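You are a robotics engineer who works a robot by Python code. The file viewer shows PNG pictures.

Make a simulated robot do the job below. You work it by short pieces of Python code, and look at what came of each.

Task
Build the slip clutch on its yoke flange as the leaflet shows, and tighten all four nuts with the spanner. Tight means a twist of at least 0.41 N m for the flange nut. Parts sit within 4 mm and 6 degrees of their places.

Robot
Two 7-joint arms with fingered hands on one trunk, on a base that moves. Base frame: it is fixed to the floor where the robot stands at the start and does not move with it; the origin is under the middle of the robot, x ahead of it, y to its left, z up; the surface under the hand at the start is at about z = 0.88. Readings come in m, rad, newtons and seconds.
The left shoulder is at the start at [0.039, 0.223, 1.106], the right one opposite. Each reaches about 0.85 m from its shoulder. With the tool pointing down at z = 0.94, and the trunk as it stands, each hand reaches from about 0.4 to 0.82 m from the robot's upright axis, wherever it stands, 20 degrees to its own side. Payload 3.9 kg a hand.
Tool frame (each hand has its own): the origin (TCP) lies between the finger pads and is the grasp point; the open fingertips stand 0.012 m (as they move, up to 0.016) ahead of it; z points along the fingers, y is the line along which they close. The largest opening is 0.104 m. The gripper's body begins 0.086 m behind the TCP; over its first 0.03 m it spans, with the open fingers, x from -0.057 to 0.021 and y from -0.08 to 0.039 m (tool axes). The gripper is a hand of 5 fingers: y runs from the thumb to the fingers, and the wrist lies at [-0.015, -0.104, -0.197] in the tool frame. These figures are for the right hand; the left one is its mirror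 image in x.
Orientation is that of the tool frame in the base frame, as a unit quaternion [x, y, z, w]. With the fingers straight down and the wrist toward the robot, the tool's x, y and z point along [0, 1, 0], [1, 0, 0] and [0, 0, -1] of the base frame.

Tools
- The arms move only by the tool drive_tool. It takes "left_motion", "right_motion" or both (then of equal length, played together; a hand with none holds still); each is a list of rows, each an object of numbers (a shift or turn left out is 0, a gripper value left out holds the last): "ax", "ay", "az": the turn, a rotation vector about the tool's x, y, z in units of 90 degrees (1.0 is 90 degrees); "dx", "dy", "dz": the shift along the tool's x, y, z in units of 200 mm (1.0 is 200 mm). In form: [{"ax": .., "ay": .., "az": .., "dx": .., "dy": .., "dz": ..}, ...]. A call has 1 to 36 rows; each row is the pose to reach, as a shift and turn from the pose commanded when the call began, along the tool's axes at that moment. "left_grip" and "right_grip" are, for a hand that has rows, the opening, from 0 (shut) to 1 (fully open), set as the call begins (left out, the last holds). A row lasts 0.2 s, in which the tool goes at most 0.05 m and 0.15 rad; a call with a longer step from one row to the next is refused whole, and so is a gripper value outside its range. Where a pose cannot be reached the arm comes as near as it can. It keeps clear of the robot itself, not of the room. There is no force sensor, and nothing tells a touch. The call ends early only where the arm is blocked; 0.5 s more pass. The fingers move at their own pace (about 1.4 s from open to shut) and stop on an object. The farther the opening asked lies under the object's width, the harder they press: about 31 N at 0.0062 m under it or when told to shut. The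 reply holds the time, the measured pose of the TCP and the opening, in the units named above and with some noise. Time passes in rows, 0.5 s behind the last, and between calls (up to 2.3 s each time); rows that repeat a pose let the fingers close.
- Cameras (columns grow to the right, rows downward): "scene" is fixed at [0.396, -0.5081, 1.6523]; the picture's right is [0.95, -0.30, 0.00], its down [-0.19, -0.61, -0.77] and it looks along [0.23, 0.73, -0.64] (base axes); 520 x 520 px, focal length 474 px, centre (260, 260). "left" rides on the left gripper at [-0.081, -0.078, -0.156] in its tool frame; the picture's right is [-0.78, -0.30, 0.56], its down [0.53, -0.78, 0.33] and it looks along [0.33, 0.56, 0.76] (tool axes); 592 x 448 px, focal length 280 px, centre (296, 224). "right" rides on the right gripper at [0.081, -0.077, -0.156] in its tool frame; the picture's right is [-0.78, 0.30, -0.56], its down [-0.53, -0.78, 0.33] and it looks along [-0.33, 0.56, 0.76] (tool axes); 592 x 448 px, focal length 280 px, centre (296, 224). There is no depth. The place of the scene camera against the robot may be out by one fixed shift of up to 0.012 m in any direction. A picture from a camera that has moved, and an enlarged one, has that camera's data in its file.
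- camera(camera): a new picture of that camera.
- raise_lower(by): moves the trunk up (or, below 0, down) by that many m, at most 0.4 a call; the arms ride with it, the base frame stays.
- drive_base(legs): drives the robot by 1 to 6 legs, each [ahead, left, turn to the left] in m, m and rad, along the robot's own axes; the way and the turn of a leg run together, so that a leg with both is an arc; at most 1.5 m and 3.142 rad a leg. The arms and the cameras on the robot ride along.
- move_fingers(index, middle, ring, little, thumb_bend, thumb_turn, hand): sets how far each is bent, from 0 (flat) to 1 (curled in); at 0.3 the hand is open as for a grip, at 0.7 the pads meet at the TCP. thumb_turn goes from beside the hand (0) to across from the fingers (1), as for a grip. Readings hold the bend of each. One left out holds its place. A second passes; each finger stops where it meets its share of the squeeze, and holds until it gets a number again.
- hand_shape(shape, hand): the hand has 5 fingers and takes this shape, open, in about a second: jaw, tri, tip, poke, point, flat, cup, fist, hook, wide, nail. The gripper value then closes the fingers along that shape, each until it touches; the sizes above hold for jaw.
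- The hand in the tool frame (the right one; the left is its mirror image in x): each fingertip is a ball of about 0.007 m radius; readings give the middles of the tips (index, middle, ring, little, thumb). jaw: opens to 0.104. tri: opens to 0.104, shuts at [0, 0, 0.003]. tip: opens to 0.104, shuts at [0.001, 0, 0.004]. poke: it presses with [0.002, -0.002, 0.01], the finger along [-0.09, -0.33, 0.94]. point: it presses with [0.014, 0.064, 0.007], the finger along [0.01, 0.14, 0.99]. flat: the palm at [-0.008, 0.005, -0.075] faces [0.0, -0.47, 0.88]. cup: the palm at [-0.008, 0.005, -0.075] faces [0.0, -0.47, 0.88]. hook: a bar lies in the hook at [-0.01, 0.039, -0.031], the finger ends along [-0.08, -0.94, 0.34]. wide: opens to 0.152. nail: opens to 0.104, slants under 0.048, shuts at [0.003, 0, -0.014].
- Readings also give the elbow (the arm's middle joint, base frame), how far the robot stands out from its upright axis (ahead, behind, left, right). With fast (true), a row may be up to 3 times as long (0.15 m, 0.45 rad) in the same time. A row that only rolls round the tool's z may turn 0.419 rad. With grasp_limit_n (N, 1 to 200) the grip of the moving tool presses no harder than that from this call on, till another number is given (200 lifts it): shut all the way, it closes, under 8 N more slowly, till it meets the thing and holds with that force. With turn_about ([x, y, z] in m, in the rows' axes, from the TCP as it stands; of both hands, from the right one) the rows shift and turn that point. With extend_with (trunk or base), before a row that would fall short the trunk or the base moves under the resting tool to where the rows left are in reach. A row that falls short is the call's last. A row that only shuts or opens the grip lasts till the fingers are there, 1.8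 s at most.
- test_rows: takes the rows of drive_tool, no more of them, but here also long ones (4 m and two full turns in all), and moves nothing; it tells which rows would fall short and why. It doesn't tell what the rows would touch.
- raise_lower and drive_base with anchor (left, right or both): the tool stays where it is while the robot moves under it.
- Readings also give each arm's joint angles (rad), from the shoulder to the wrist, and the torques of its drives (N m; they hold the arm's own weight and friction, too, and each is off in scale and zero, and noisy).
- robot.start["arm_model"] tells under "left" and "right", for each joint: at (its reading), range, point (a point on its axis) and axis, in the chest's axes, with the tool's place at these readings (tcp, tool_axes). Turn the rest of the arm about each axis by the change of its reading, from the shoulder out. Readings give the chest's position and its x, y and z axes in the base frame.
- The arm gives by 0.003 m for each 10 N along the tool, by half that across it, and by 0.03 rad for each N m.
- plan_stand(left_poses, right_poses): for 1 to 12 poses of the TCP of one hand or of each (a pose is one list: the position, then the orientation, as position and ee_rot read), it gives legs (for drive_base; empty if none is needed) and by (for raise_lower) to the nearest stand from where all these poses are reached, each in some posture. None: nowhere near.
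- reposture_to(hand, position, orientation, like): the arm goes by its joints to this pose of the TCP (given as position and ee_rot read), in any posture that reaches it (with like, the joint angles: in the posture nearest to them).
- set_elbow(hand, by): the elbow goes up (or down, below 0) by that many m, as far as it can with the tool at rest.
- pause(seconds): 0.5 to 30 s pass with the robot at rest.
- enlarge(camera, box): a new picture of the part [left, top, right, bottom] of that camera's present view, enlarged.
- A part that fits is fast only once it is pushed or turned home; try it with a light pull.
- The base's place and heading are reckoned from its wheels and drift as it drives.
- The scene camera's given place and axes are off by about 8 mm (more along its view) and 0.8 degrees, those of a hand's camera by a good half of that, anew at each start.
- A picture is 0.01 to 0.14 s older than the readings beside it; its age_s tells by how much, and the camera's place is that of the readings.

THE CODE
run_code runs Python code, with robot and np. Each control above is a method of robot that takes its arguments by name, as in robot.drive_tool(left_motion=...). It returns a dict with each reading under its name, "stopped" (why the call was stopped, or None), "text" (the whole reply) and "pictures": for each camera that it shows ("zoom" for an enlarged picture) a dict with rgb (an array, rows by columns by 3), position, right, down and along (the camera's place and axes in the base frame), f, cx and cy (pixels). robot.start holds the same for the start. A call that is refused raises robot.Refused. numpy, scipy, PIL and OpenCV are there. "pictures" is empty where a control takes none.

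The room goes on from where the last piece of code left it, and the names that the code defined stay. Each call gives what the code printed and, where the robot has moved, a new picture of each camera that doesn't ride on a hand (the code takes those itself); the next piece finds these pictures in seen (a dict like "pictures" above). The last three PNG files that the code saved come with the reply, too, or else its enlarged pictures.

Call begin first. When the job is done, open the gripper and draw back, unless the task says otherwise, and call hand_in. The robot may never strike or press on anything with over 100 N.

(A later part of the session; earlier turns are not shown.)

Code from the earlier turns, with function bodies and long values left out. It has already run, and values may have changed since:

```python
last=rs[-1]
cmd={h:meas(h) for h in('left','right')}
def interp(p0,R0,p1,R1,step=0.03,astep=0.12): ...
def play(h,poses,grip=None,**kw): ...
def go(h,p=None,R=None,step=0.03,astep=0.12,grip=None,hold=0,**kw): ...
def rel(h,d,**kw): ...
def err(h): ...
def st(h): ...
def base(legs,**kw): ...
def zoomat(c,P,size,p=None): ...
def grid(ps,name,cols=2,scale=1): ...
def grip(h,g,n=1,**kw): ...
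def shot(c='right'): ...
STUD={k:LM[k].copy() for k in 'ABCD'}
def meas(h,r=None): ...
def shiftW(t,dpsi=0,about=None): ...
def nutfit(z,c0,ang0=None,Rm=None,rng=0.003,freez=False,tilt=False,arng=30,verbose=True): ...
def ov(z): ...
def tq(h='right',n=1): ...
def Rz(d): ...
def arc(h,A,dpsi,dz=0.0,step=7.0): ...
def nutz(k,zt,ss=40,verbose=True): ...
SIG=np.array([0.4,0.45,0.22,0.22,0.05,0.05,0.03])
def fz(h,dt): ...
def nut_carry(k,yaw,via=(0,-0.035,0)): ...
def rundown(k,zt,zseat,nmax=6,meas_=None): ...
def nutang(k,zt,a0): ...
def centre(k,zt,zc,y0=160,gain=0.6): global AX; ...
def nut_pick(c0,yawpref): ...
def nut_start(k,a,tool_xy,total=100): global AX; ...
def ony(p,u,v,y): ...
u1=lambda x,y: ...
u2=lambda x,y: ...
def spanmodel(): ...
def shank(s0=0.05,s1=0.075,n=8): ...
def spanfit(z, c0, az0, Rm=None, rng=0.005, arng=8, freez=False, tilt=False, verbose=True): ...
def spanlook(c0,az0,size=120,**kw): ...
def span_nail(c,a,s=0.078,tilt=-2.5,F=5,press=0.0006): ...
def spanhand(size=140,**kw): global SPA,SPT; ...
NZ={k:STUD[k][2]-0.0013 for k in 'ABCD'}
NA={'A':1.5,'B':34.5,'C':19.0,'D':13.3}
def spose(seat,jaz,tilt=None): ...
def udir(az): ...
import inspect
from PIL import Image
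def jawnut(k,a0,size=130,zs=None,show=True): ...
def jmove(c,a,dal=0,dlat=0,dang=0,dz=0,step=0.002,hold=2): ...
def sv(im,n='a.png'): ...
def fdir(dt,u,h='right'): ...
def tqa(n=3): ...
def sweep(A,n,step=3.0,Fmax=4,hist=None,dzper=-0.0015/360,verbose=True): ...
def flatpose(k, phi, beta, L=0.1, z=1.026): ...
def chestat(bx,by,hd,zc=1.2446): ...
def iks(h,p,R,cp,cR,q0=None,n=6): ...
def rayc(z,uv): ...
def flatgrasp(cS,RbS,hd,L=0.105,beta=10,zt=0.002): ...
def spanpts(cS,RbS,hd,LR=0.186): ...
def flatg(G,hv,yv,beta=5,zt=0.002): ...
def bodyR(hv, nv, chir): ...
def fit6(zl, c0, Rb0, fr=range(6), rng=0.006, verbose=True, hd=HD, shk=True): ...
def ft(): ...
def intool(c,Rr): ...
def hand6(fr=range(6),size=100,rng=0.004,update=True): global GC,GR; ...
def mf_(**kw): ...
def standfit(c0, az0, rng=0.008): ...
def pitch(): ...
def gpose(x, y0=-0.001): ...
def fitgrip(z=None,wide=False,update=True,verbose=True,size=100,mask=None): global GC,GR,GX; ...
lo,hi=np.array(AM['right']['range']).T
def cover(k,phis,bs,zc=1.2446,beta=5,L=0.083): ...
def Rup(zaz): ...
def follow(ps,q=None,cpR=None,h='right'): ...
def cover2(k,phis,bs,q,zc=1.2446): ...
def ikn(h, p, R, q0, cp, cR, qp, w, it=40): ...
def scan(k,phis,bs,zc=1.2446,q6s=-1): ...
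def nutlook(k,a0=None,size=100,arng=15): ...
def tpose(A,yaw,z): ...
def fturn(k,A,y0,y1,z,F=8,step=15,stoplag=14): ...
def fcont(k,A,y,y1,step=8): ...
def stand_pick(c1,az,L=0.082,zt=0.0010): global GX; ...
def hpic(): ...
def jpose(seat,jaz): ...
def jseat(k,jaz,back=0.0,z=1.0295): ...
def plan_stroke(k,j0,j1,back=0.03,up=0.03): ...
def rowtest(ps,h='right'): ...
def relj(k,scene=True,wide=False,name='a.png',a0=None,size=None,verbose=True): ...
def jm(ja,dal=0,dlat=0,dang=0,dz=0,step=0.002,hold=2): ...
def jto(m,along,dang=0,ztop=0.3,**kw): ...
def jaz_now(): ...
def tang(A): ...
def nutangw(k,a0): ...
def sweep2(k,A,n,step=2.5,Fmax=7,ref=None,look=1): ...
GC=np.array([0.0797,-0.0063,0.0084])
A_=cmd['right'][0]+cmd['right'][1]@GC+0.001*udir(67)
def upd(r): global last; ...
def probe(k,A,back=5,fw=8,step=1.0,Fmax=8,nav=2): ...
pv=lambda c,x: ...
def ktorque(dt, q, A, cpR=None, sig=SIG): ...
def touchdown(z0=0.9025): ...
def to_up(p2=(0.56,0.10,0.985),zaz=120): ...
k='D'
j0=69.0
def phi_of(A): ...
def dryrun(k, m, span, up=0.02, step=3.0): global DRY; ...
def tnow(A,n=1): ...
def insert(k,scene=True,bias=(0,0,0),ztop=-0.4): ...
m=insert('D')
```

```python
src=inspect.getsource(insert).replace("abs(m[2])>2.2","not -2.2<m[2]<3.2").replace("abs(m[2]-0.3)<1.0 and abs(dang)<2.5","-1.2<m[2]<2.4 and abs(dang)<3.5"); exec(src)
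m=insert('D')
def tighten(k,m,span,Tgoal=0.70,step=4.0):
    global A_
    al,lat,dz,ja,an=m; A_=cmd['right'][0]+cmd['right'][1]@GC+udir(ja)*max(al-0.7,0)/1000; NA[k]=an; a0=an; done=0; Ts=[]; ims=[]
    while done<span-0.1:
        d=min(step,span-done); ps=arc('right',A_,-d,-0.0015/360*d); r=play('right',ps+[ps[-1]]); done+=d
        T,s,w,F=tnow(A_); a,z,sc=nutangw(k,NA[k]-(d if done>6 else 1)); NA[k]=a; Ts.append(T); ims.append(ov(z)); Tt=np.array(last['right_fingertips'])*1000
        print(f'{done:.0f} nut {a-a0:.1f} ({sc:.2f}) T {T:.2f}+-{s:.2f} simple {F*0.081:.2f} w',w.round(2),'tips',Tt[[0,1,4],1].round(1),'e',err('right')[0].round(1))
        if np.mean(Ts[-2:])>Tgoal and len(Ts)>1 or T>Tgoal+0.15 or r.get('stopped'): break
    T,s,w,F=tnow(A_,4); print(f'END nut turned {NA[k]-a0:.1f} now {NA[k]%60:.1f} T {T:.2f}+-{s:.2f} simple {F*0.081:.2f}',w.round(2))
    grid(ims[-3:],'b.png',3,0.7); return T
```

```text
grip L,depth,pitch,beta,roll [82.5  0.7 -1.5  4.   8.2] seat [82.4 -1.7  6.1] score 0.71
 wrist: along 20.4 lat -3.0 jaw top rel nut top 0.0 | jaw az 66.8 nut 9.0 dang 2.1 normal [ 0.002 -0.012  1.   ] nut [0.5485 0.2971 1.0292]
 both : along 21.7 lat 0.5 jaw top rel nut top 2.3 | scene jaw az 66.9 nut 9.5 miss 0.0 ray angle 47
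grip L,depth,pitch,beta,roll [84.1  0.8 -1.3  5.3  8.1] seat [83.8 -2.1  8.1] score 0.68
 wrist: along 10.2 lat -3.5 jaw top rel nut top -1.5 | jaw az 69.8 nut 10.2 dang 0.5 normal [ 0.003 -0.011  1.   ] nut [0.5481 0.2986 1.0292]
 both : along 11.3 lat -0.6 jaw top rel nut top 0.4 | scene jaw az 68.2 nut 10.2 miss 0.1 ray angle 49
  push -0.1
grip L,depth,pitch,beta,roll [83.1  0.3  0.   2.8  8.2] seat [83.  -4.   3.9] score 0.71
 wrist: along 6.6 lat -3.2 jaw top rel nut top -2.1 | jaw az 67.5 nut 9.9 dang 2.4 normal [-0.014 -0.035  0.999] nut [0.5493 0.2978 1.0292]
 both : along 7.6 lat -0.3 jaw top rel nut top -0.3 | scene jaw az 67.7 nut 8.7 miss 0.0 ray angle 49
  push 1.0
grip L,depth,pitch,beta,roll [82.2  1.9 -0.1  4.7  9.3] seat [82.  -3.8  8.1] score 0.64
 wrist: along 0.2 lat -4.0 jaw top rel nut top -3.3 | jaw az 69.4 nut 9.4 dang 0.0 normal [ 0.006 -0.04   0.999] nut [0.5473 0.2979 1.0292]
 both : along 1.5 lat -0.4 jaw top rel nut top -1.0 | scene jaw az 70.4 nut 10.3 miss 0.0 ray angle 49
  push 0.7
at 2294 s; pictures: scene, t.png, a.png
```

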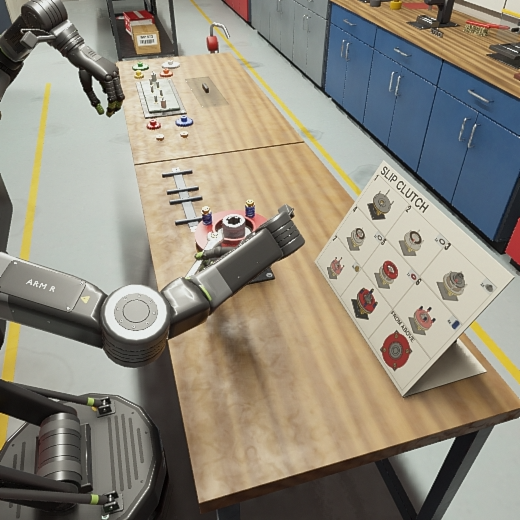

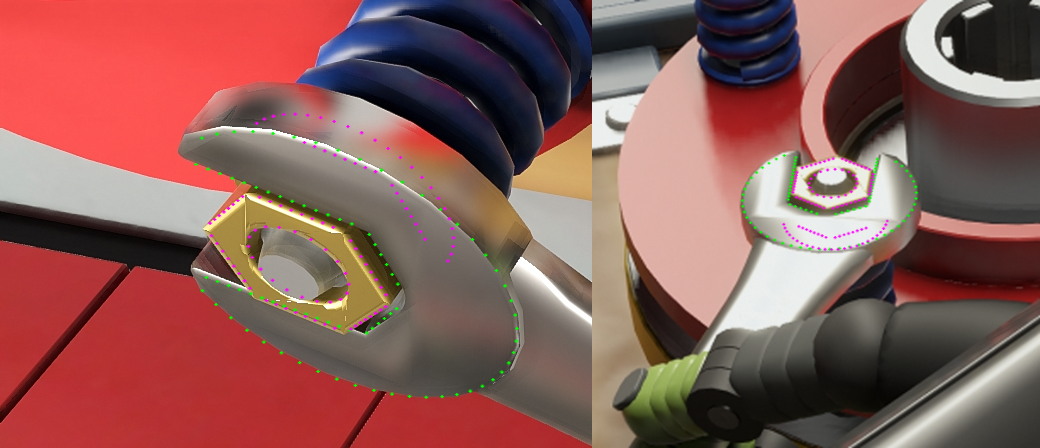

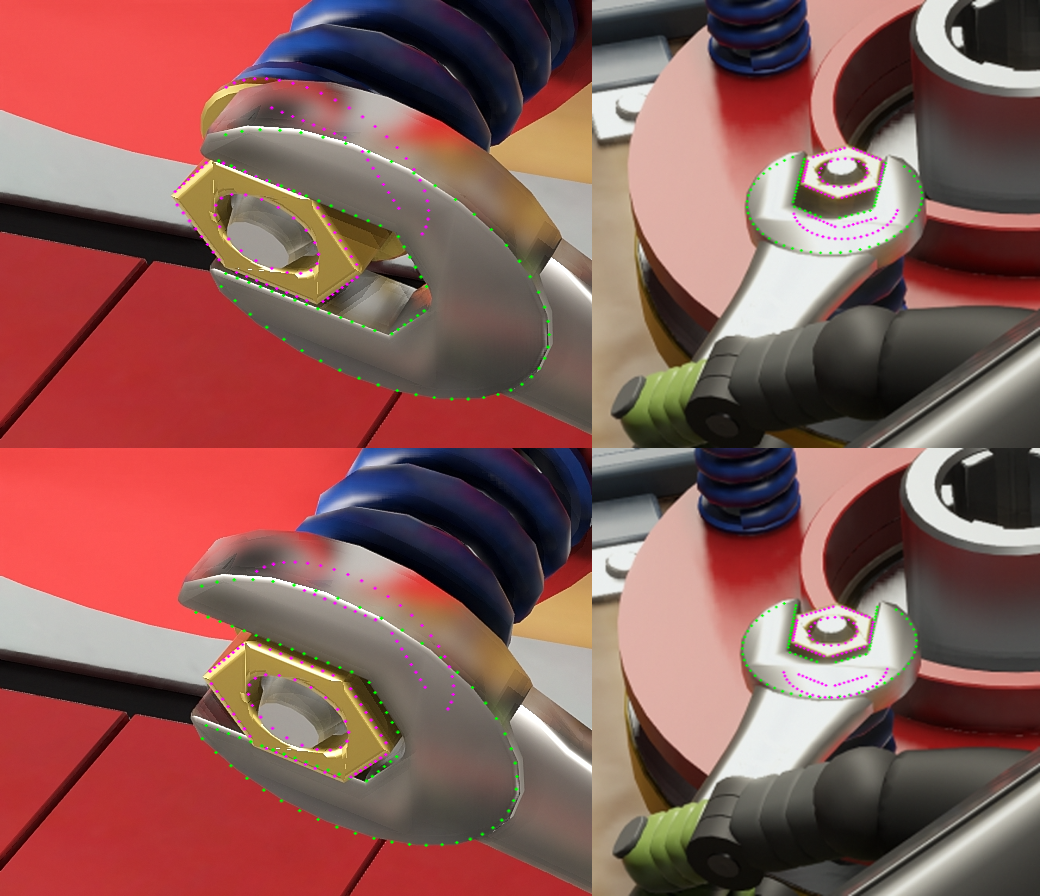

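```python
grip('right',0.0,1,grasp_limit_n=13)
T=tighten('D',m,44); ft()
```

```text
4 nut -0.5 (0.76) T 0.41+-0.07 simple 0.33 w [ 4.25 -0.33  0.12  0.06 -0.01  0.02] tips [ 7.3  6.8 -7.6] e [ 2.2 -3.1  0.1]
8 nut -3.3 (0.37) T 0.51+-0.07 simple 0.32 w [ 5.56 -2.28 -0.62  0.06  0.    0.03] tips [ 7.3  6.8 -7.6] e [ 5.2 -4.3 -1.6]
12 nut -7.1 (0.77) T 0.58+-0.07 simple 0.44 w [ 6.54 -1.61 -0.43  0.05  0.01  0.02] tips [ 7.3  6.8 -7.6] e [ 5.2 -3.4 -0.8]
16 nut -10.1 (0.72) T 0.58+-0.07 simple 0.46 w [ 6.66 -0.33 -0.98  0.04 -0.    0.01] tips [ 7.3  6.8 -7.6] e [ 5.6 -5.5 -0.7]
20 nut -14.1 (0.40) T 0.63+-0.07 simple 0.48 w [ 7.08  0.11 -1.42  0.06  0.01  0.03] tips [ 7.3  6.8 -7.6] e [ 5.3 -5.8 -1. ]
24 nut -18.6 (0.41) T 0.56+-0.06 simple 0.47 w [ 6.52 -0.6  -0.58  0.03  0.01  0.  ] tips [ 7.3  6.8 -7.6] e [ 4.  -4.7 -1.4]
28 nut -20.9 (0.69) T 0.60+-0.06 simple 0.56 w [ 7.11  1.05 -0.79  0.03  0.01  0.02] tips [ 7.3  6.8 -7.6] e [ 3.5 -4.6 -0.9]
32 nut -25.2 (0.66) T 0.65+-0.06 simple 0.62 w [ 7.54  0.6  -0.12  0.04 -0.    0.04] tips [ 7.3  6.8 -7.6] e [ 4.  -4.8 -0. ]
36 nut -28.9 (0.69) T 0.69+-0.06 simple 0.60 w [ 7.94  0.12 -0.59  0.05  0.01  0.01] tips [ 7.3  6.8 -7.6] e [ 4.2 -5.5 -0.4]
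40 nut -33.1 (0.76) T 0.76+-0.07 simple 0.57 w [ 9.05 -2.32 -1.19  0.03  0.    0.02] tips [ 7.3  6.8 -8.3] e [ 4.9 -5.1 -0.4]
END nut turned -33.1 now 36.2 T 0.67+-0.05 simple 0.57 [ 7.96 -1.19 -0.39  0.02  0.01  0.02]
tips [9.2 7.3 3.9] [-8.6  6.8  4.2] [ 0.9 -8.3  3. ] w 0.0007 [0.69, 0.7, 1.0, 1.0, 0.69, 1.0]
at 2303 s; pictures: scene, b.png
```

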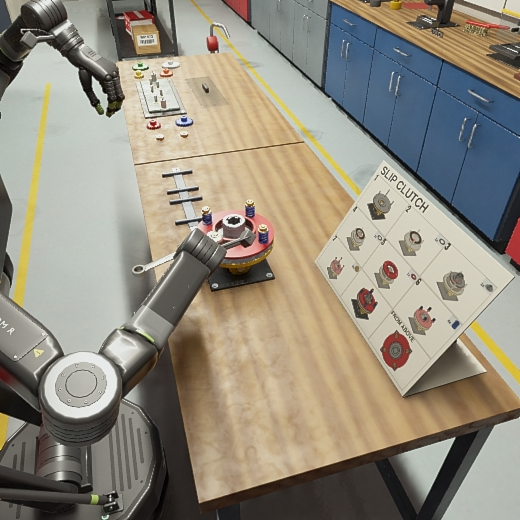

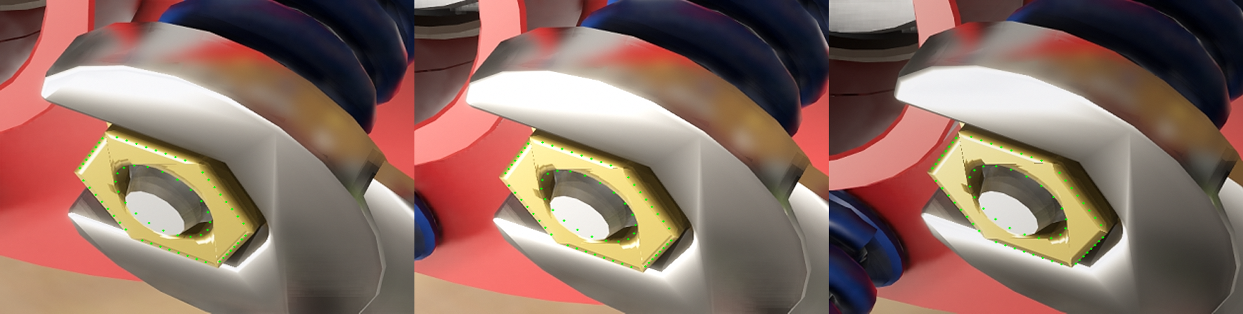

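```python
def release(k,T,up=0.02):
    back=1.5+T*6.5
    ps=arc('right',A_,back,step=2.5); play('right',ps+[ps[-1]]); print('err',err('right')[0].round(1))
    ja=jaz_now(); ja=ja+(NA[k]-ja+30)%60-30; t0=tq()
    jm(ja,dal=-9,step=0.002,hold=1); F=fdir(tq()-t0,udir(ja))[0]; print('jaw az',round(jaz_now(),1),'nut',round(ja,1),'pull',round(-F,1))
    jm(ja,dal=-19,step=0.003,hold=1); ft()
    rel('right',[0,0,up],step=0.005,hold=1); z=fitgrip(wide=True); return z
z=release('D',T); sv(shot('right')['rgb'])
c,a,it,z=nutlook('D',NA['D']%60,arng=7.5); sv(ov(z),'b.png')
RES={'D':(T,a%60)}; NA['D']=a%60
for k in 'ABC':
    nutz(k,NZ[k])
```

```text
err [ 2.1 -0.7  0. ]
jaw az 35.1 nut 36.2 pull 0.8
tips [9.2 7.3 3.9] [-8.4  6.4  3.4] [ 1.1 -8.   3.2] w 0.0 [0.69, 0.7, 1.0, 1.0, 0.69, 1.0]
grip L,depth,pitch,beta,roll [83.3  0.6 -0.6  6.4  7.8] seat [82.8 -3.1  9.4] score 0.7
D nut [0.5468 0.2975 1.0292] ang 38.6 in tool [109.1  14.6  17.7]
  nut top rel tip -1.37 ang 3.9 lateral 0.1
  nut top rel tip -1.52 ang 34.0 lateral 0.2
  nut top rel tip -1.04 ang 21.5 lateral 0.0
at 2309 s; pictures: scene, a.png, b.png
```

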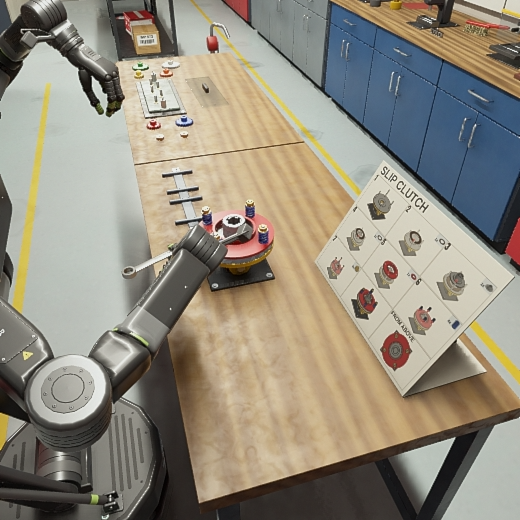

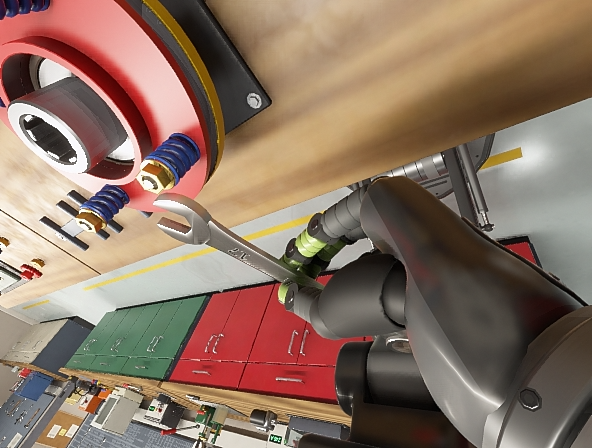

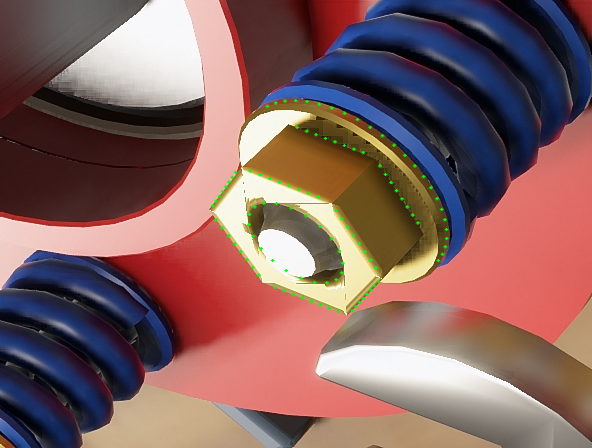

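```python
NA.update(A=3.0,B=34.0,C=20.5)
go('right',*jpose([0.56,0.22,1.06],50),step=0.015,astep=0.06,hold=1)
def scan2(k,js,bs,qp,w,zc=1.2446):
    cp,cR=chestat(*bs,zc=zc); q=qp.copy(); Q=[]; ok_=[]
    ps=[jpose(jseat(k,js[0],0.03),js[0])]+[jpose(jseat(k,j),j) for j in js]+[jpose(jseat(k,js[-1],0.03),js[-1])]
    for p,R in ps:
        q,ok=ikn('right',p,R,q,cp,cR,qp,w); Q.append(q); ok_.append(ok)
        if not ok: return -1+len(Q)*0.01,np.array(Q)
    Q=np.array(Q); mg=np.minimum(Q-lo,hi-Q); mg[:,3]=np.minimum(mg[:,3],(Q[:,3]-0.3)*0.7); return mg.min(),Q
def search(k,js,qp,w,xs,ys,hds,zcs=(1.2446,),top=8):
    rs__=[]
    for bx in xs:
        for by in ys:
            for hd in hds:
                for zc in zcs:
                    mm,Q=scan2(k,js,(bx,by,hd),np.array(qp,float),np.array(w,float),zc); rs__.append((mm,bx,round(by,2),hd,zc,Q[0].round(1),Q[-1].round(1)))
    rs__.sort(key=lambda t:-t[0])
    for r in rs__[:top]: print('   ',round(r[0],2),*r[1:])
search('C',[100,83,66,50,33],[1.2,0.7,-1.2,1.3,2.05,-1.2,1.6],[.3,.1,.5,0,0.7,0.3,.3],(0.1,0.15,0.2,0.24),(0.15,0.2,0.25,0.3,0.35),(0,10,20,30,40,50),top=12)
```

```text
0.14 0.15 0.35 50 1.2446 [ 1.   1.7 -1.3  1.4  2.2 -1.8  0.7] [ 1.5  2.4 -1.9  2.3  2.2 -0.9  1.7]
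    0.14 0.15 0.3 50 1.2446 [ 1.   1.6 -1.3  1.4  2.2 -1.8  0.8] [ 1.3  2.3 -1.8  2.4  2.2 -0.7  1.8]
    0.13 0.15 0.15 40 1.2446 [ 1.2  0.9 -1.2  1.1  2.1 -1.9  1.1] [ 1.   1.4 -1.3  2.3  1.5 -0.6  2.8]
    0.13 0.2 0.2 30 1.2446 [ 1.2  0.9 -1.2  1.3  2.1 -1.9  1.2] [ 1.   1.4 -1.3  2.4  1.5 -0.7  2.8]
    0.13 0.24 0.2 20 1.2446 [ 1.2  0.7 -1.3  1.3  2.  -1.9  1.2] [ 0.9  1.1 -1.3  2.4  1.4 -0.8  2.8]
    0.12 0.15 0.2 40 1.2446 [ 1.2  1.1 -1.2  1.2  2.1 -1.9  1.1] [ 0.9  1.6 -1.3  2.3  1.7 -0.5  2.5]
    0.11 0.15 0.15 50 1.2446 [ 1.1  1.3 -1.2  1.3  2.2 -1.8  1.1] [ 0.9  1.7 -1.3  2.4  1.5 -0.4  2.8]
    0.1 0.2 0.25 30 1.2446 [ 1.2  1.  -1.2  1.3  2.1 -1.9  1.1] [ 0.9  1.6 -1.3  2.4  1.7 -0.6  2.5]
    0.1 0.15 0.25 40 1.2446 [ 1.1  1.2 -1.2  1.2  2.1 -1.9  1. ] [ 0.9  1.8 -1.3  2.3  2.  -0.5  2.2]
    0.1 0.2 0.35 40 1.2446 [ 1.   1.5 -1.3  1.5  2.2 -1.8  0.9] [ 1.2  2.2 -1.8  2.4  2.2 -0.7  1.7]
    0.1 0.15 0.25 50 1.2446 [ 1.   1.5 -1.2  1.4  2.2 -1.8  1. ] [ 1.   2.1 -1.6  2.4  2.2 -0.5  1.9]
    0.09 0.1 0.15 50 1.2446 [ 1.2  1.1 -1.2  1.   2.1 -1.9  1. ] [ 0.9  1.7 -1.3  2.2  1.8 -0.5  2.5]
at 2311 s; pictures: scene
```

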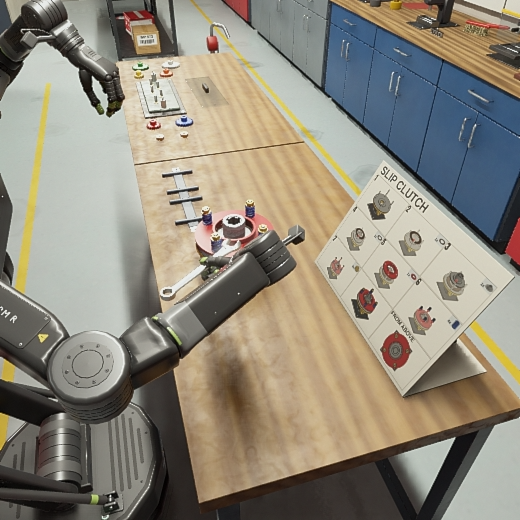

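```python
p,R=cmd['right']; go('right',[0.47,0.12,1.12],R,step=0.02,hold=1); st('right'); z=fitgrip(wide=True)
b0=np.array(last['robot x, y, heading']); print(b0)
def goto_base(x,y,hd):
    b=np.array(last['robot x, y, heading']); d=Rz(-np.degrees(b[2]))@np.array([x-b[0],y-b[1],0]); return [[float(d[0]),float(d[1]),0.0],[0,0,float(np.radians(hd)-b[2])]]
legs=goto_base(0.2,0.2,30); print(legs); r=base(legs); st('right'); ft(); z=fitgrip(wide=True); sv(shot('right')['rgb'])
```

```text
right p [0.4722 0.1178 1.1218] err mm [ 2.2 -2.2  1.8] deg [-0.07 -0.22  0.2 ] w 0.0 q [ 1.26  0.96 -1.07  1.47  2.17 -1.76  1.65] t 2312.2
grip L,depth,pitch,beta,roll [82.3 -0.7 -1.5  7.8  7.4] seat [81.6 -1.9 10.1] score 0.74
[ 0.0626  0.3283 -0.003 ]
[[0.137784281123114, -0.1278872232687327, 0.0], [0, 0, 0.5265987755982988]]
base [0.2014 0.2034 0.52  ]
right p [0.6582 0.224  1.1195] err mm [0. 0. 0.] deg [0. 0. 0.] w 0.0 q [ 1.26  0.96 -1.07  1.47  2.17 -1.76  1.65] t 2315.3
tips [9.2 7.3 3.9] [-8.4  6.4  3.4] [ 1.1 -8.   3.2] w 0.0 [0.69, 0.7, 1.0, 1.0, 0.69, 1.0]
grip L,depth,pitch,beta,roll [83.7  0.6 -0.9  5.4  6.5] seat [83.4 -2.6  8.1] score 0.74
at 2315 s; pictures: scene, a.png
```

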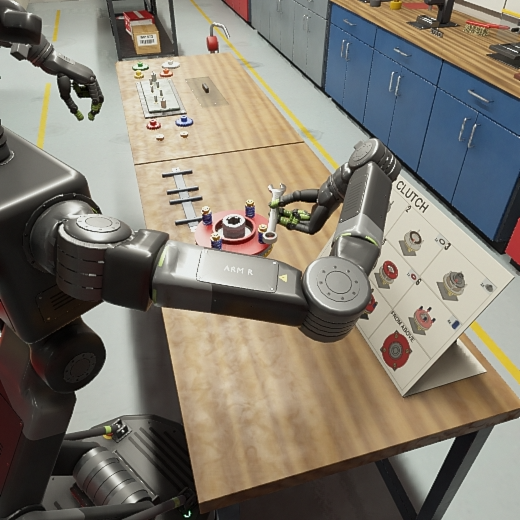

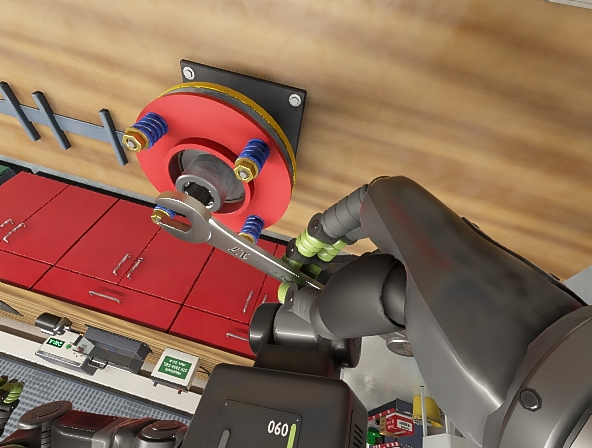

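```python
def refind(ks,rng=0.009):
    ds=[]; ims=[]
    for k in ks:
        c0=np.r_[STUD[k][:2],NZ[k]]; z=zoomat('right',c0,90); c,a,_=nutfit(z,c0,NA[k],rng=rng,arng=0,verbose=True); ds.append(c0-c); ims.append(ov(z)); print(k,((c-c0)*1000).round(1))
    sv(np.hstack(ims)); return np.mean(ds,0)
d=refind('CB')
for j0,j1 in ((80.5,33),(100,33)): print(rowtest(plan_stroke('C',j0,j1)))
```

```text
nut [0.6591 0.2958 1.0287] ang 19.3 score 0.76 axis [0. 0. 1.]
C [ 3.7 -2.   0. ]
nut [0.6622 0.4045 1.0293] ang 34.3 score 0.74 axis [0. 0. 1.]
B [ 5.  -3.1  0. ]
every row is in reach
right fingertips at the last pose, as now bent (base frame): [[0.561, 0.263, 1.019], [0.544, 0.259, 1.02], [0.543, 0.189, 1.038], [0.532, 0.181, 1.038], [0.552, 0.261, 1.034]]
every row is in reach
right fingertips at the last pose, as now bent (base frame): [[0.561, 0.263, 1.019], [0.544, 0.259, 1.02], [0.543, 0.189, 1.038], [0.532, 0.181, 1.038], [0.552, 0.261, 1.034]]
at 2315 s; pictures: scene, a.png
```

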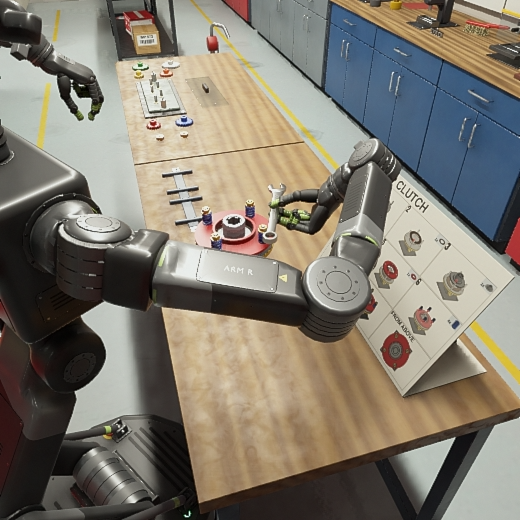

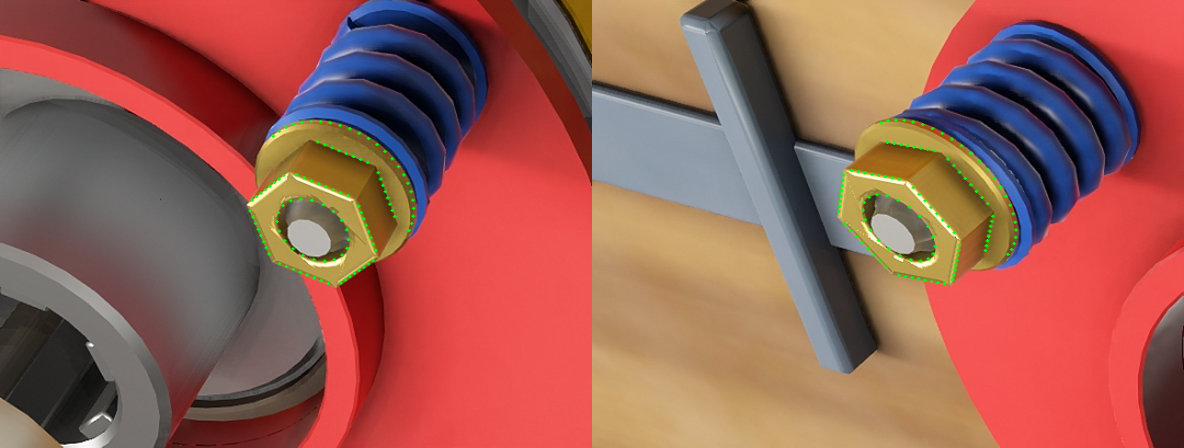

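```python
shiftW([-0.002,0.0015,0]); NA['C']=19.5; k='C'; j0=79.5
go('right',*jpose(jseat(k,j0,0.032,1.075),j0),step=0.015,astep=0.06,hold=1); z=fitgrip(wide=True)
go('right',*jpose(jseat(k,j0,0.032,1.031),j0),step=0.006,hold=3); st('right'); ft(); print(last['right_elbow'])
m=relj(k,wide=True)
```

```text
grip L,depth,pitch,beta,roll [82.3  2.9 -1.2  7.1  8.5] seat [81.8 -2.2 12.6] score 0.73
right p [0.618  0.1907 1.0281] err mm [0.7 0.5 0.7] deg [-0.11 -0.26 -0.01] w 0.0 q [ 1.02  1.12 -1.09  1.68  2.11 -1.54  1.54] t 2319.4
tips [9.2 7.3 3.9] [-8.4  6.4  3.4] [ 1.1 -8.   3.2] w 0.0 [0.69, 0.7, 1.0, 1.0, 0.69, 1.0]
[0.5855, -0.166, 1.1703]
grip L,depth,pitch,beta,roll [83.3 -0.5 -2.5  8.1  7.9] seat [82.6 -0.4 10.9] score 0.68
 wrist: along 29.6 lat -1.0 jaw top rel nut top 1.4 | jaw az 80.3 nut 19.8 dang -0.5 normal [-0.004  0.029  1.   ] nut [0.6584 0.2955 1.0287]
 both : along 30.9 lat 1.8 jaw top rel nut top 3.4 | scene jaw az 79.7 nut 21.5 miss 0.1 ray angle 61
at 2319 s; pictures: scene, a.png
```

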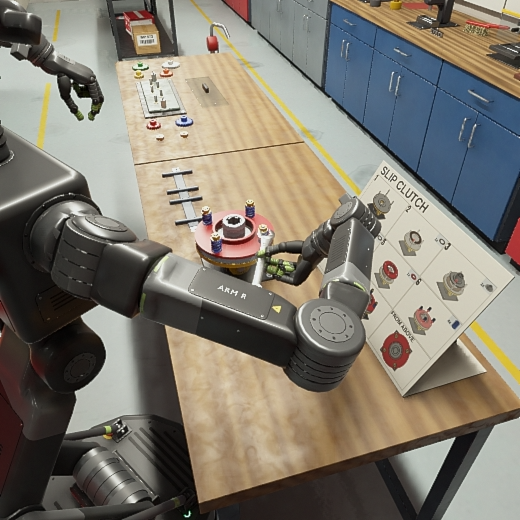

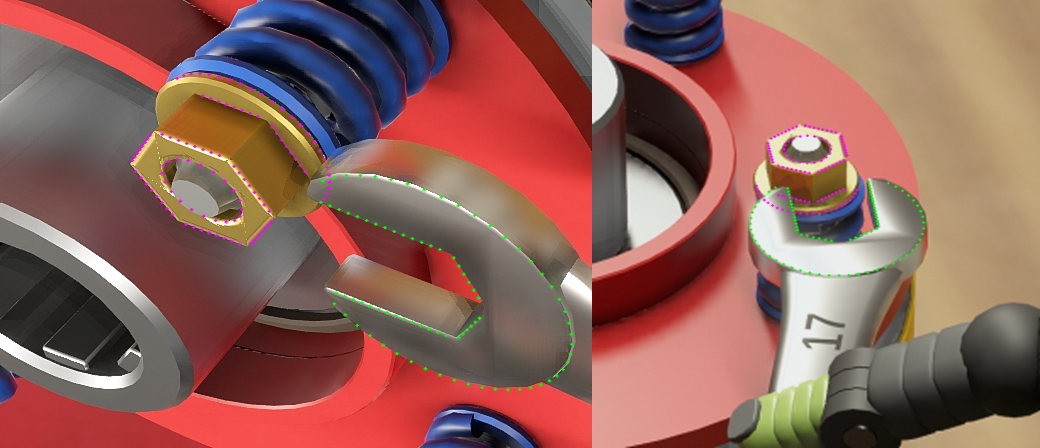

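```python
src=inspect.getsource(dryrun).replace("def dryrun(k,m,span,up=0.020,step=3.0):","def dryrun(k,m,span,up=0.020,step=3.0,pre=0):").replace("arc('right',s,5.0,step=3)","arc('right',s,5.0+pre,step=3)").replace("(span+2.5)","(span+pre+2.5)")
open('dry_src.py','w').write(src); exec(src)
dryrun('C',m,46,pre=17,up=0.022)
m=insert('C')
```

```text
dry -97.9 -160.9 resid [0.34 0.28 0.14 0.16 0.04 0.04 0.02] q [ 1.2   0.87 -1.17  1.36  2.08 -1.82  1.33] [ 0.98  1.3  -1.17  2.31  1.56 -0.8   2.77]
grip L,depth,pitch,beta,roll [82.9 -0.4 -3.5  8.1  8.8] seat [82.2  1.1 10.9] score 0.68
 wrist: along 30.3 lat -1.1 jaw top rel nut top 0.4 | jaw az 80.3 nut 19.6 dang -0.7 normal [0.018 0.036 0.999] nut [0.6583 0.2957 1.0287]
 both : along 31.5 lat 1.7 jaw top rel nut top 2.3 | scene jaw az 79.7 nut 21.2 miss 0.3 ray angle 61
grip L,depth,pitch,beta,roll [81.8  0.7 -4.3 10.8  8.6] seat [80.4  2.2 15.5] score 0.62
 wrist: along 20.4 lat -6.6 jaw top rel nut top -5.5 | jaw az 82.4 nut 19.3 dang -3.1 normal [0.022 0.057 0.998] nut [0.6571 0.2968 1.0287]
 both : along 23.1 lat -1.1 jaw top rel nut top -1.5 | scene jaw az 78.9 nut 20.9 miss 0.2 ray angle 60
grip L,depth,pitch,beta,roll [82.1  0.6 -4.4 10.3  6.9] seat [80.9  2.4 14.9] score 0.61
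 wrist: along 20.5 lat -4.3 jaw top rel nut top -3.8 | jaw az 79.7 nut 19.4 dang -0.3 normal [-0.002  0.07   0.998] nut [0.655  0.2973 1.0287]
 both : along 22.6 lat 0.3 jaw top rel nut top -0.4 | scene jaw az 78.3 nut 19.9 miss 0.6 ray angle 58
grip L,depth,pitch,beta,roll [83.   0.4 -2.   9.3  6. ] seat [82.  -1.1 13.5] score 0.63
 wrist: along 10.3 lat -2.3 jaw top rel nut top 1.2 | jaw az 79.1 nut 19.7 dang 0.5 normal [-0.036  0.037  0.999] nut [0.6564 0.2977 1.0287]
 both : along 11.4 lat 0.0 jaw top rel nut top 2.9 | scene jaw az 77.7 nut 18.7 miss 0.3 ray angle 59
  push 0.5
grip L,depth,pitch,beta,roll [82.1  1.4 -0.3  6.7  8.5] seat [81.6 -3.6 10.6] score 0.67
 wrist: along 6.4 lat -2.4 jaw top rel nut top 0.4 | jaw az 76.8 nut 19.5 dang 2.7 normal [-0.013 -0.014  1.   ] nut [0.6577 0.2969 1.0287]
 both : along 7.5 lat 0.4 jaw top rel nut top 2.2 | scene jaw az 77.4 nut 19.4 miss 0.0 ray angle 59
  push 1.0
grip L,depth,pitch,beta,roll [84.7  0.4  1.   4.8  8.4] seat [84.4 -5.5  7.1] score 0.69
 wrist: along 1.8 lat 0.4 jaw top rel nut top 0.5 | jaw az 75.2 nut 19.2 dang 4.0 normal [-0.027 -0.037  0.999] nut [0.6584 0.2982 1.0287]
 both : along 1.6 lat -0.2 jaw top rel nut top 0.1 | scene jaw az 77.7 nut 18.5 miss 0.1 ray angle 59
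  push 2.1
at 2354 s; pictures: scene, t.png, a.png
```

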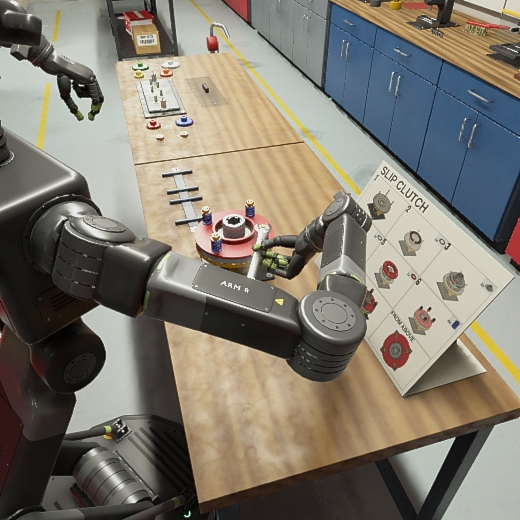

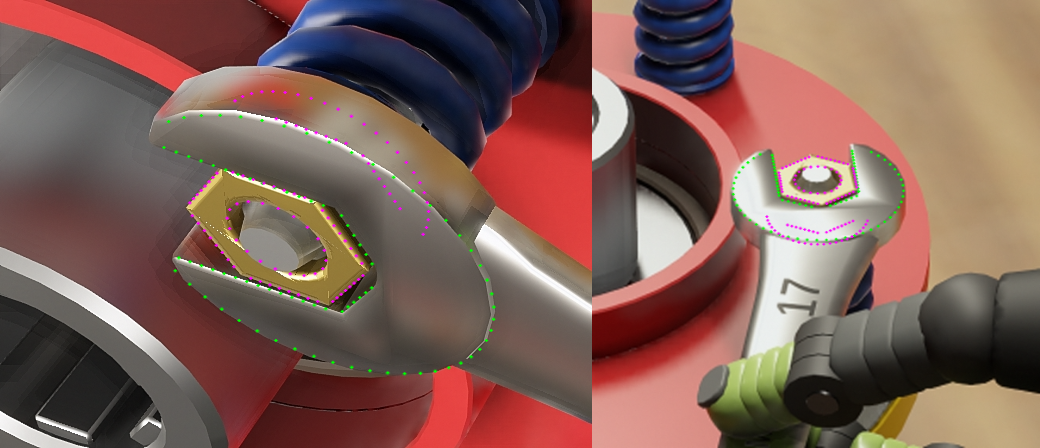

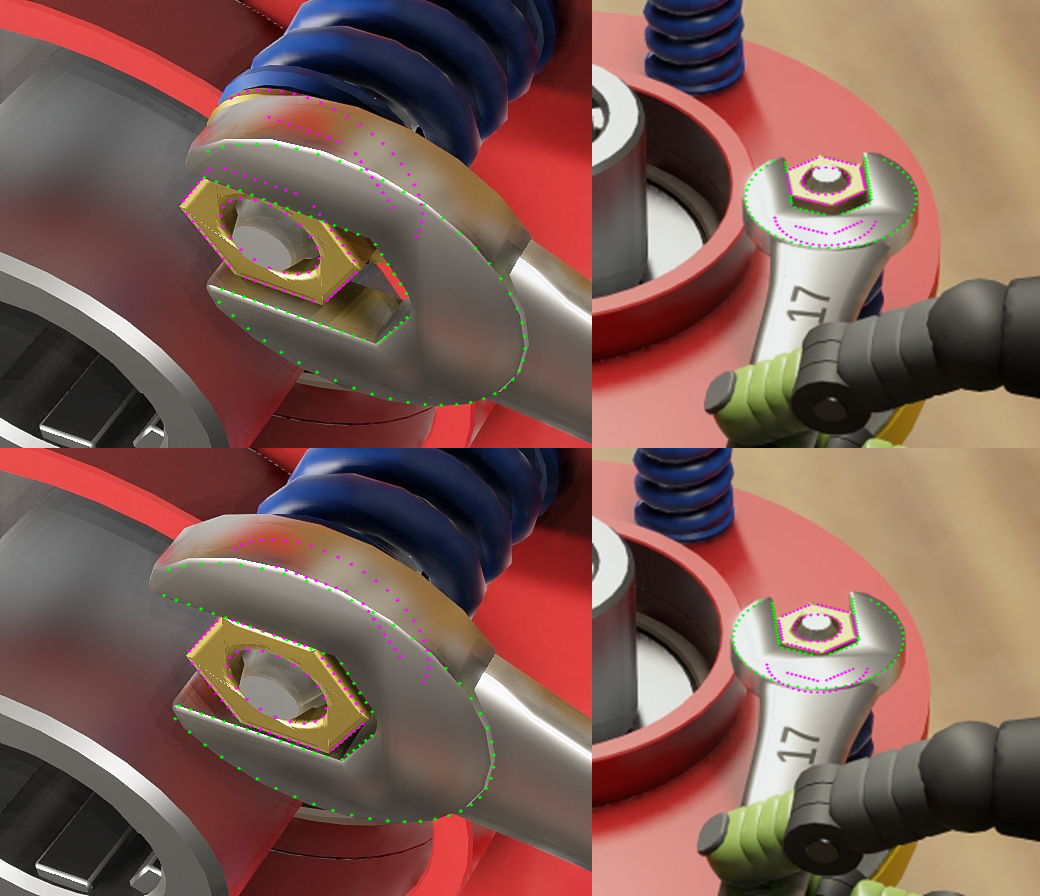

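```python
st('right')
GC=np.array([0.0828,GC[1],0.0100])
T=tighten('C',m,42,step=4.2); ft(); st('right')
zs=zoomat('scene',[0.6,0.28,1.02],90); sv(zs['rgb']); sv(shot('right')['rgb'],'c.png')
```

```text
right p [0.6173 0.2224 1.0215] err mm [ 0.2 -0.8 -0.6] deg [-0.09 -0.21  0.37] w 0.0004 q [ 1.07  1.07 -1.17  1.67  2.11 -1.45  1.6 ] t 2354.3
4 nut -2.5 (0.74) T 0.31+-0.06 simple 0.17 w [ 3.2  -1.39 -0.58  0.05  0.01  0.02] tips [ 7.5  5.8 -8. ] e [ 1.  -0.4  0.9]
8 nut -7.1 (0.82) T 0.30+-0.06 simple 0.24 w [ 3.48 -0.69 -0.26  0.02  0.   -0.01] tips [ 7.5  5.8 -7.2] e [ 0.5 -1.5 -0.3]
13 nut -11.7 (0.80) T 0.33+-0.06 simple 0.27 w [ 3.87 -0.33 -0.46  0.02  0.02  0.01] tips [ 7.5  5.8 -7.4] e [ 0.5 -1.1 -0.7]
17 nut -16.4 (0.82) T 0.33+-0.06 simple 0.28 w [ 3.83 -0.28 -0.22  0.02  0.01  0.  ] tips [ 6.2  5.8 -7.5] e [-0.2 -0.9 -0.2]
21 nut -20.4 (0.76) T 0.33+-0.07 simple 0.25 w [ 3.96 -1.22 -0.37  0.01  0.01 -0.01] tips [ 6.2  5.8 -7.5] e [-0.6 -0.3  0.4]
25 nut -24.1 (0.77) T 0.26+-0.07 simple 0.24 w [ 3.39 -1.74  0.07 -0.01 -0.01  0.02] tips [ 6.2  5.8 -7.5] e [-0.3 -0.   0.7]
29 nut -26.8 (0.80) T 0.34+-0.07 simple 0.25 w [ 3.75 -0.84 -0.3   0.03  0.01  0.01] tips [ 5.6  5.8 -7.5] e [-0.4 -2.4 -0.1]
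34 nut -32.0 (0.74) T 0.31+-0.07 simple 0.30 w [ 3.62 -0.62  0.26  0.01  0.    0.  ] tips [ 7.   5.8 -7.5] e [ 0.2 -3.5  0.6]
38 nut -34.9 (0.79) T 0.30+-0.08 simple 0.30 w [3.13 0.71 0.55 0.04 0.02 0.03] tips [ 6.2  5.8 -7.5] e [-1.4 -2.3 -0.2]
42 nut -39.7 (0.76) T 0.34+-0.08 simple 0.29 w [ 3.56 -0.43  0.04  0.05  0.    0.01] tips [ 6.2  5.8 -7.5] e [-1.  -1.8 -1. ]
END nut turned -39.7 now 39.5 T 0.24+-0.06 simple 0.25 [ 2.52 -0.28  0.52  0.04  0.01  0.03]
tips [9.6 6.2 3.6] [-8.2  5.8  4.4] [ 1.1 -7.5  1.6] w 0.0009 [0.7, 0.7, 1.0, 1.0, 0.69, 1.0]
right p [0.5759 0.2664 1.0208] err mm [-1.  -1.8 -1.1] deg [ 0.16 -0.2   0.12] w 0.0009 q [ 0.95  1.29 -1.22  2.27  1.57 -0.74  2.67] t 2362.1
at 2362 s; pictures: scene, b.png, a.png, c.png
```

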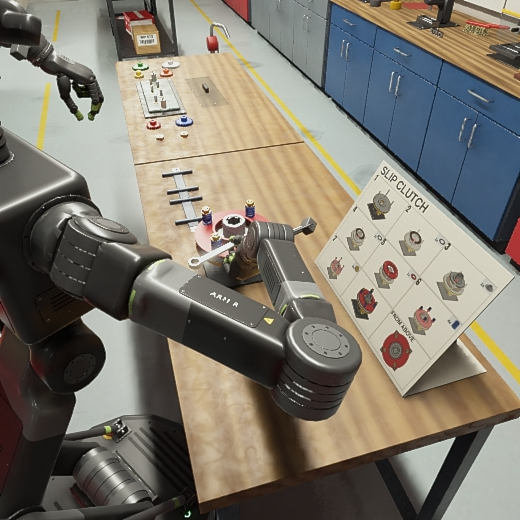

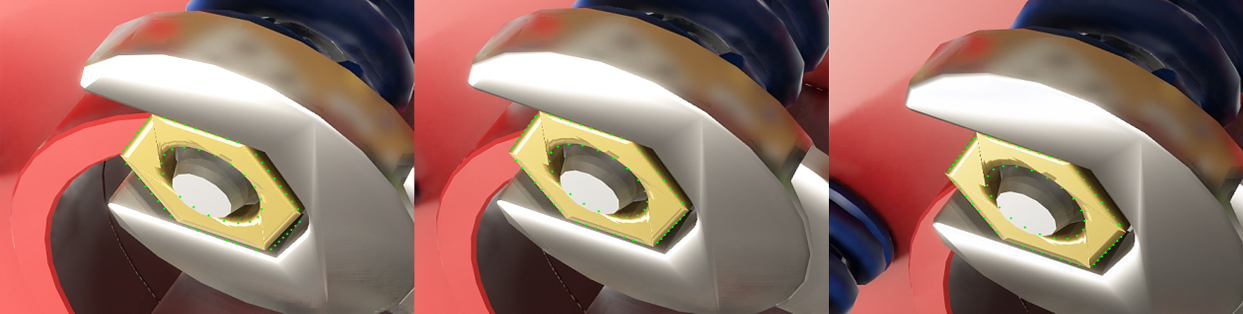

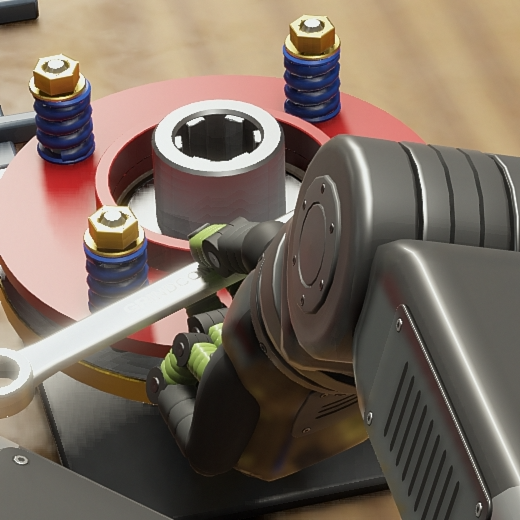

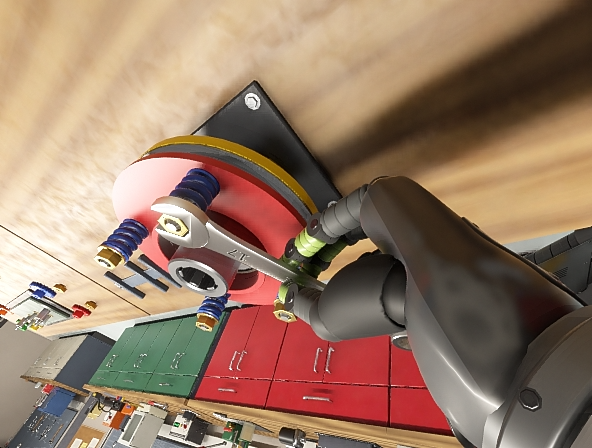

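```python
z=release('C',0.3)
def reseat(k,j0,zup=1.055,zj=1.0305):
    # swing round the stud, 30 mm out, then come down level with the nut
    fitgrip(wide=True,verbose=False); j=jaz_now(); n=max(1,int(abs((j0-j+180)%360-180)/6)); dj=(j0-j+180)%360-180
    play('right',[jpose(jseat(k,j+dj*i/n,0.031,zup),j+dj*i/n) for i in range(0,n+1)]); fitgrip(wide=True,verbose=False)
    go('right',*jpose(jseat(k,j0,0.031,zj),j0),step=0.006,hold=3); st('right')
NA['C']=39.5; reseat('C',99.5)
m=insert('C')
```

```text
err [-1.6 -0.1 -1.7]
jaw az 36.2 nut 39.5 pull 1.8
tips [9.4 5.8 3.7] [-8.2  5.8  4.4] [ 0.7 -9.4  3.2] w 0.0002 [0.7, 0.7, 1.0, 1.0, 0.69, 1.0]
grip L,depth,pitch,beta,roll [82.7  1.6 -0.7  7.   8.7] seat [82.2 -3.  11.2] score 0.7
right p [0.6542 0.186  1.0265] err mm [-0.6  1.7 -0.2] deg [-0.02 -0.38  0.21] w 0.0004 q [ 1.16  0.9  -1.16  1.31  2.04 -1.86  1.19] t 2373.6
grip L,depth,pitch,beta,roll [82.2  2.2 -1.2  5.8  7.4] seat [81.8 -2.3 10.1] score 0.69
 wrist: along 29.9 lat 1.5 jaw top rel nut top 3.4 | jaw az 97.5 nut 40.7 dang 3.2 normal [-0.022 -0.022  1.   ] nut [0.6567 0.2974 1.0287]
 both : along 30.8 lat 3.5 jaw top rel nut top 4.8 | scene jaw az 98.1 nut 42.5 miss 0.2 ray angle 75
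grip L,depth,pitch,beta,roll [82.8  1.1 -1.6  6.5  7.8] seat [82.4 -1.6 10.2] score 0.66
 wrist: along 20.4 lat -2.3 jaw top rel nut top -2.8 | jaw az 100.4 nut 40.7 dang 0.3 normal [-0.013 -0.013  1.   ] nut [0.6577 0.2971 1.0287]
 both : along 21.1 lat -0.7 jaw top rel nut top -1.7 | scene jaw az 100.8 nut 42.7 miss 0.1 ray angle 76
grip L,depth,pitch,beta,roll [84.5  1.8 -1.9  7.7  8.6] seat [83.9 -1.1 12.6] score 0.65
 wrist: along 22.2 lat -3.0 jaw top rel nut top -1.8 | jaw az 101.9 nut 40.0 dang -2.0 normal [-0.001 -0.004  1.   ] nut [0.6563 0.2983 1.0287]
 both : along 23.1 lat -0.9 jaw top rel nut top -0.4 | scene jaw az 101.4 nut 41.7 miss 0.1 ray angle 76
grip L,depth,pitch,beta,roll [82.9  0.6 -2.4  7.2  7.5] seat [82.3 -0.5 10.6] score 0.7
 wrist: along 12.0 lat -0.4 jaw top rel nut top 0.2 | jaw az 100.3 nut 40.5 dang 0.2 normal [-0.017  0.005  1.   ] nut [0.6573 0.2968 1.0287]
 both : along 12.4 lat 0.4 jaw top rel nut top 0.8 | scene jaw az 100.8 nut 42.0 miss 0.0 ray angle 76
  push 0.1
grip L,depth,pitch,beta,roll [84.   1.  -2.8  8.6  8.2] seat [83.2  0.2 13.2] score 0.6
 wrist: along 5.7 lat -2.5 jaw top rel nut top -2.2 | jaw az 101.7 nut 42.0 dang 0.3 normal [-0.003  0.015  1.   ] nut [0.6569 0.2981 1.0287]
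 both : along 6.7 lat -0.3 jaw top rel nut top -0.7 | scene jaw az 101.3 nut 41.0 miss 0.1 ray angle 76
  push -0.0
grip L,depth,pitch,beta,roll [82.4  0.9 -2.3  9.8  9.5] seat [81.3 -0.6 14.5] score 0.62
 wrist: along 0.8 lat -2.6 jaw top rel nut top -2.8 | jaw az 102.9 nut 41.1 dang -1.8 normal [0.017 0.008 1.   ] nut [0.6547 0.2976 1.0287]
 both : along 1.9 lat -0.1 jaw top rel nut top -1.1 | scene jaw az 100.7 nut 40.8 miss 0.1 ray angle 76
  push 0.1
at 2380 s; pictures: scene, t.png, a.png
```

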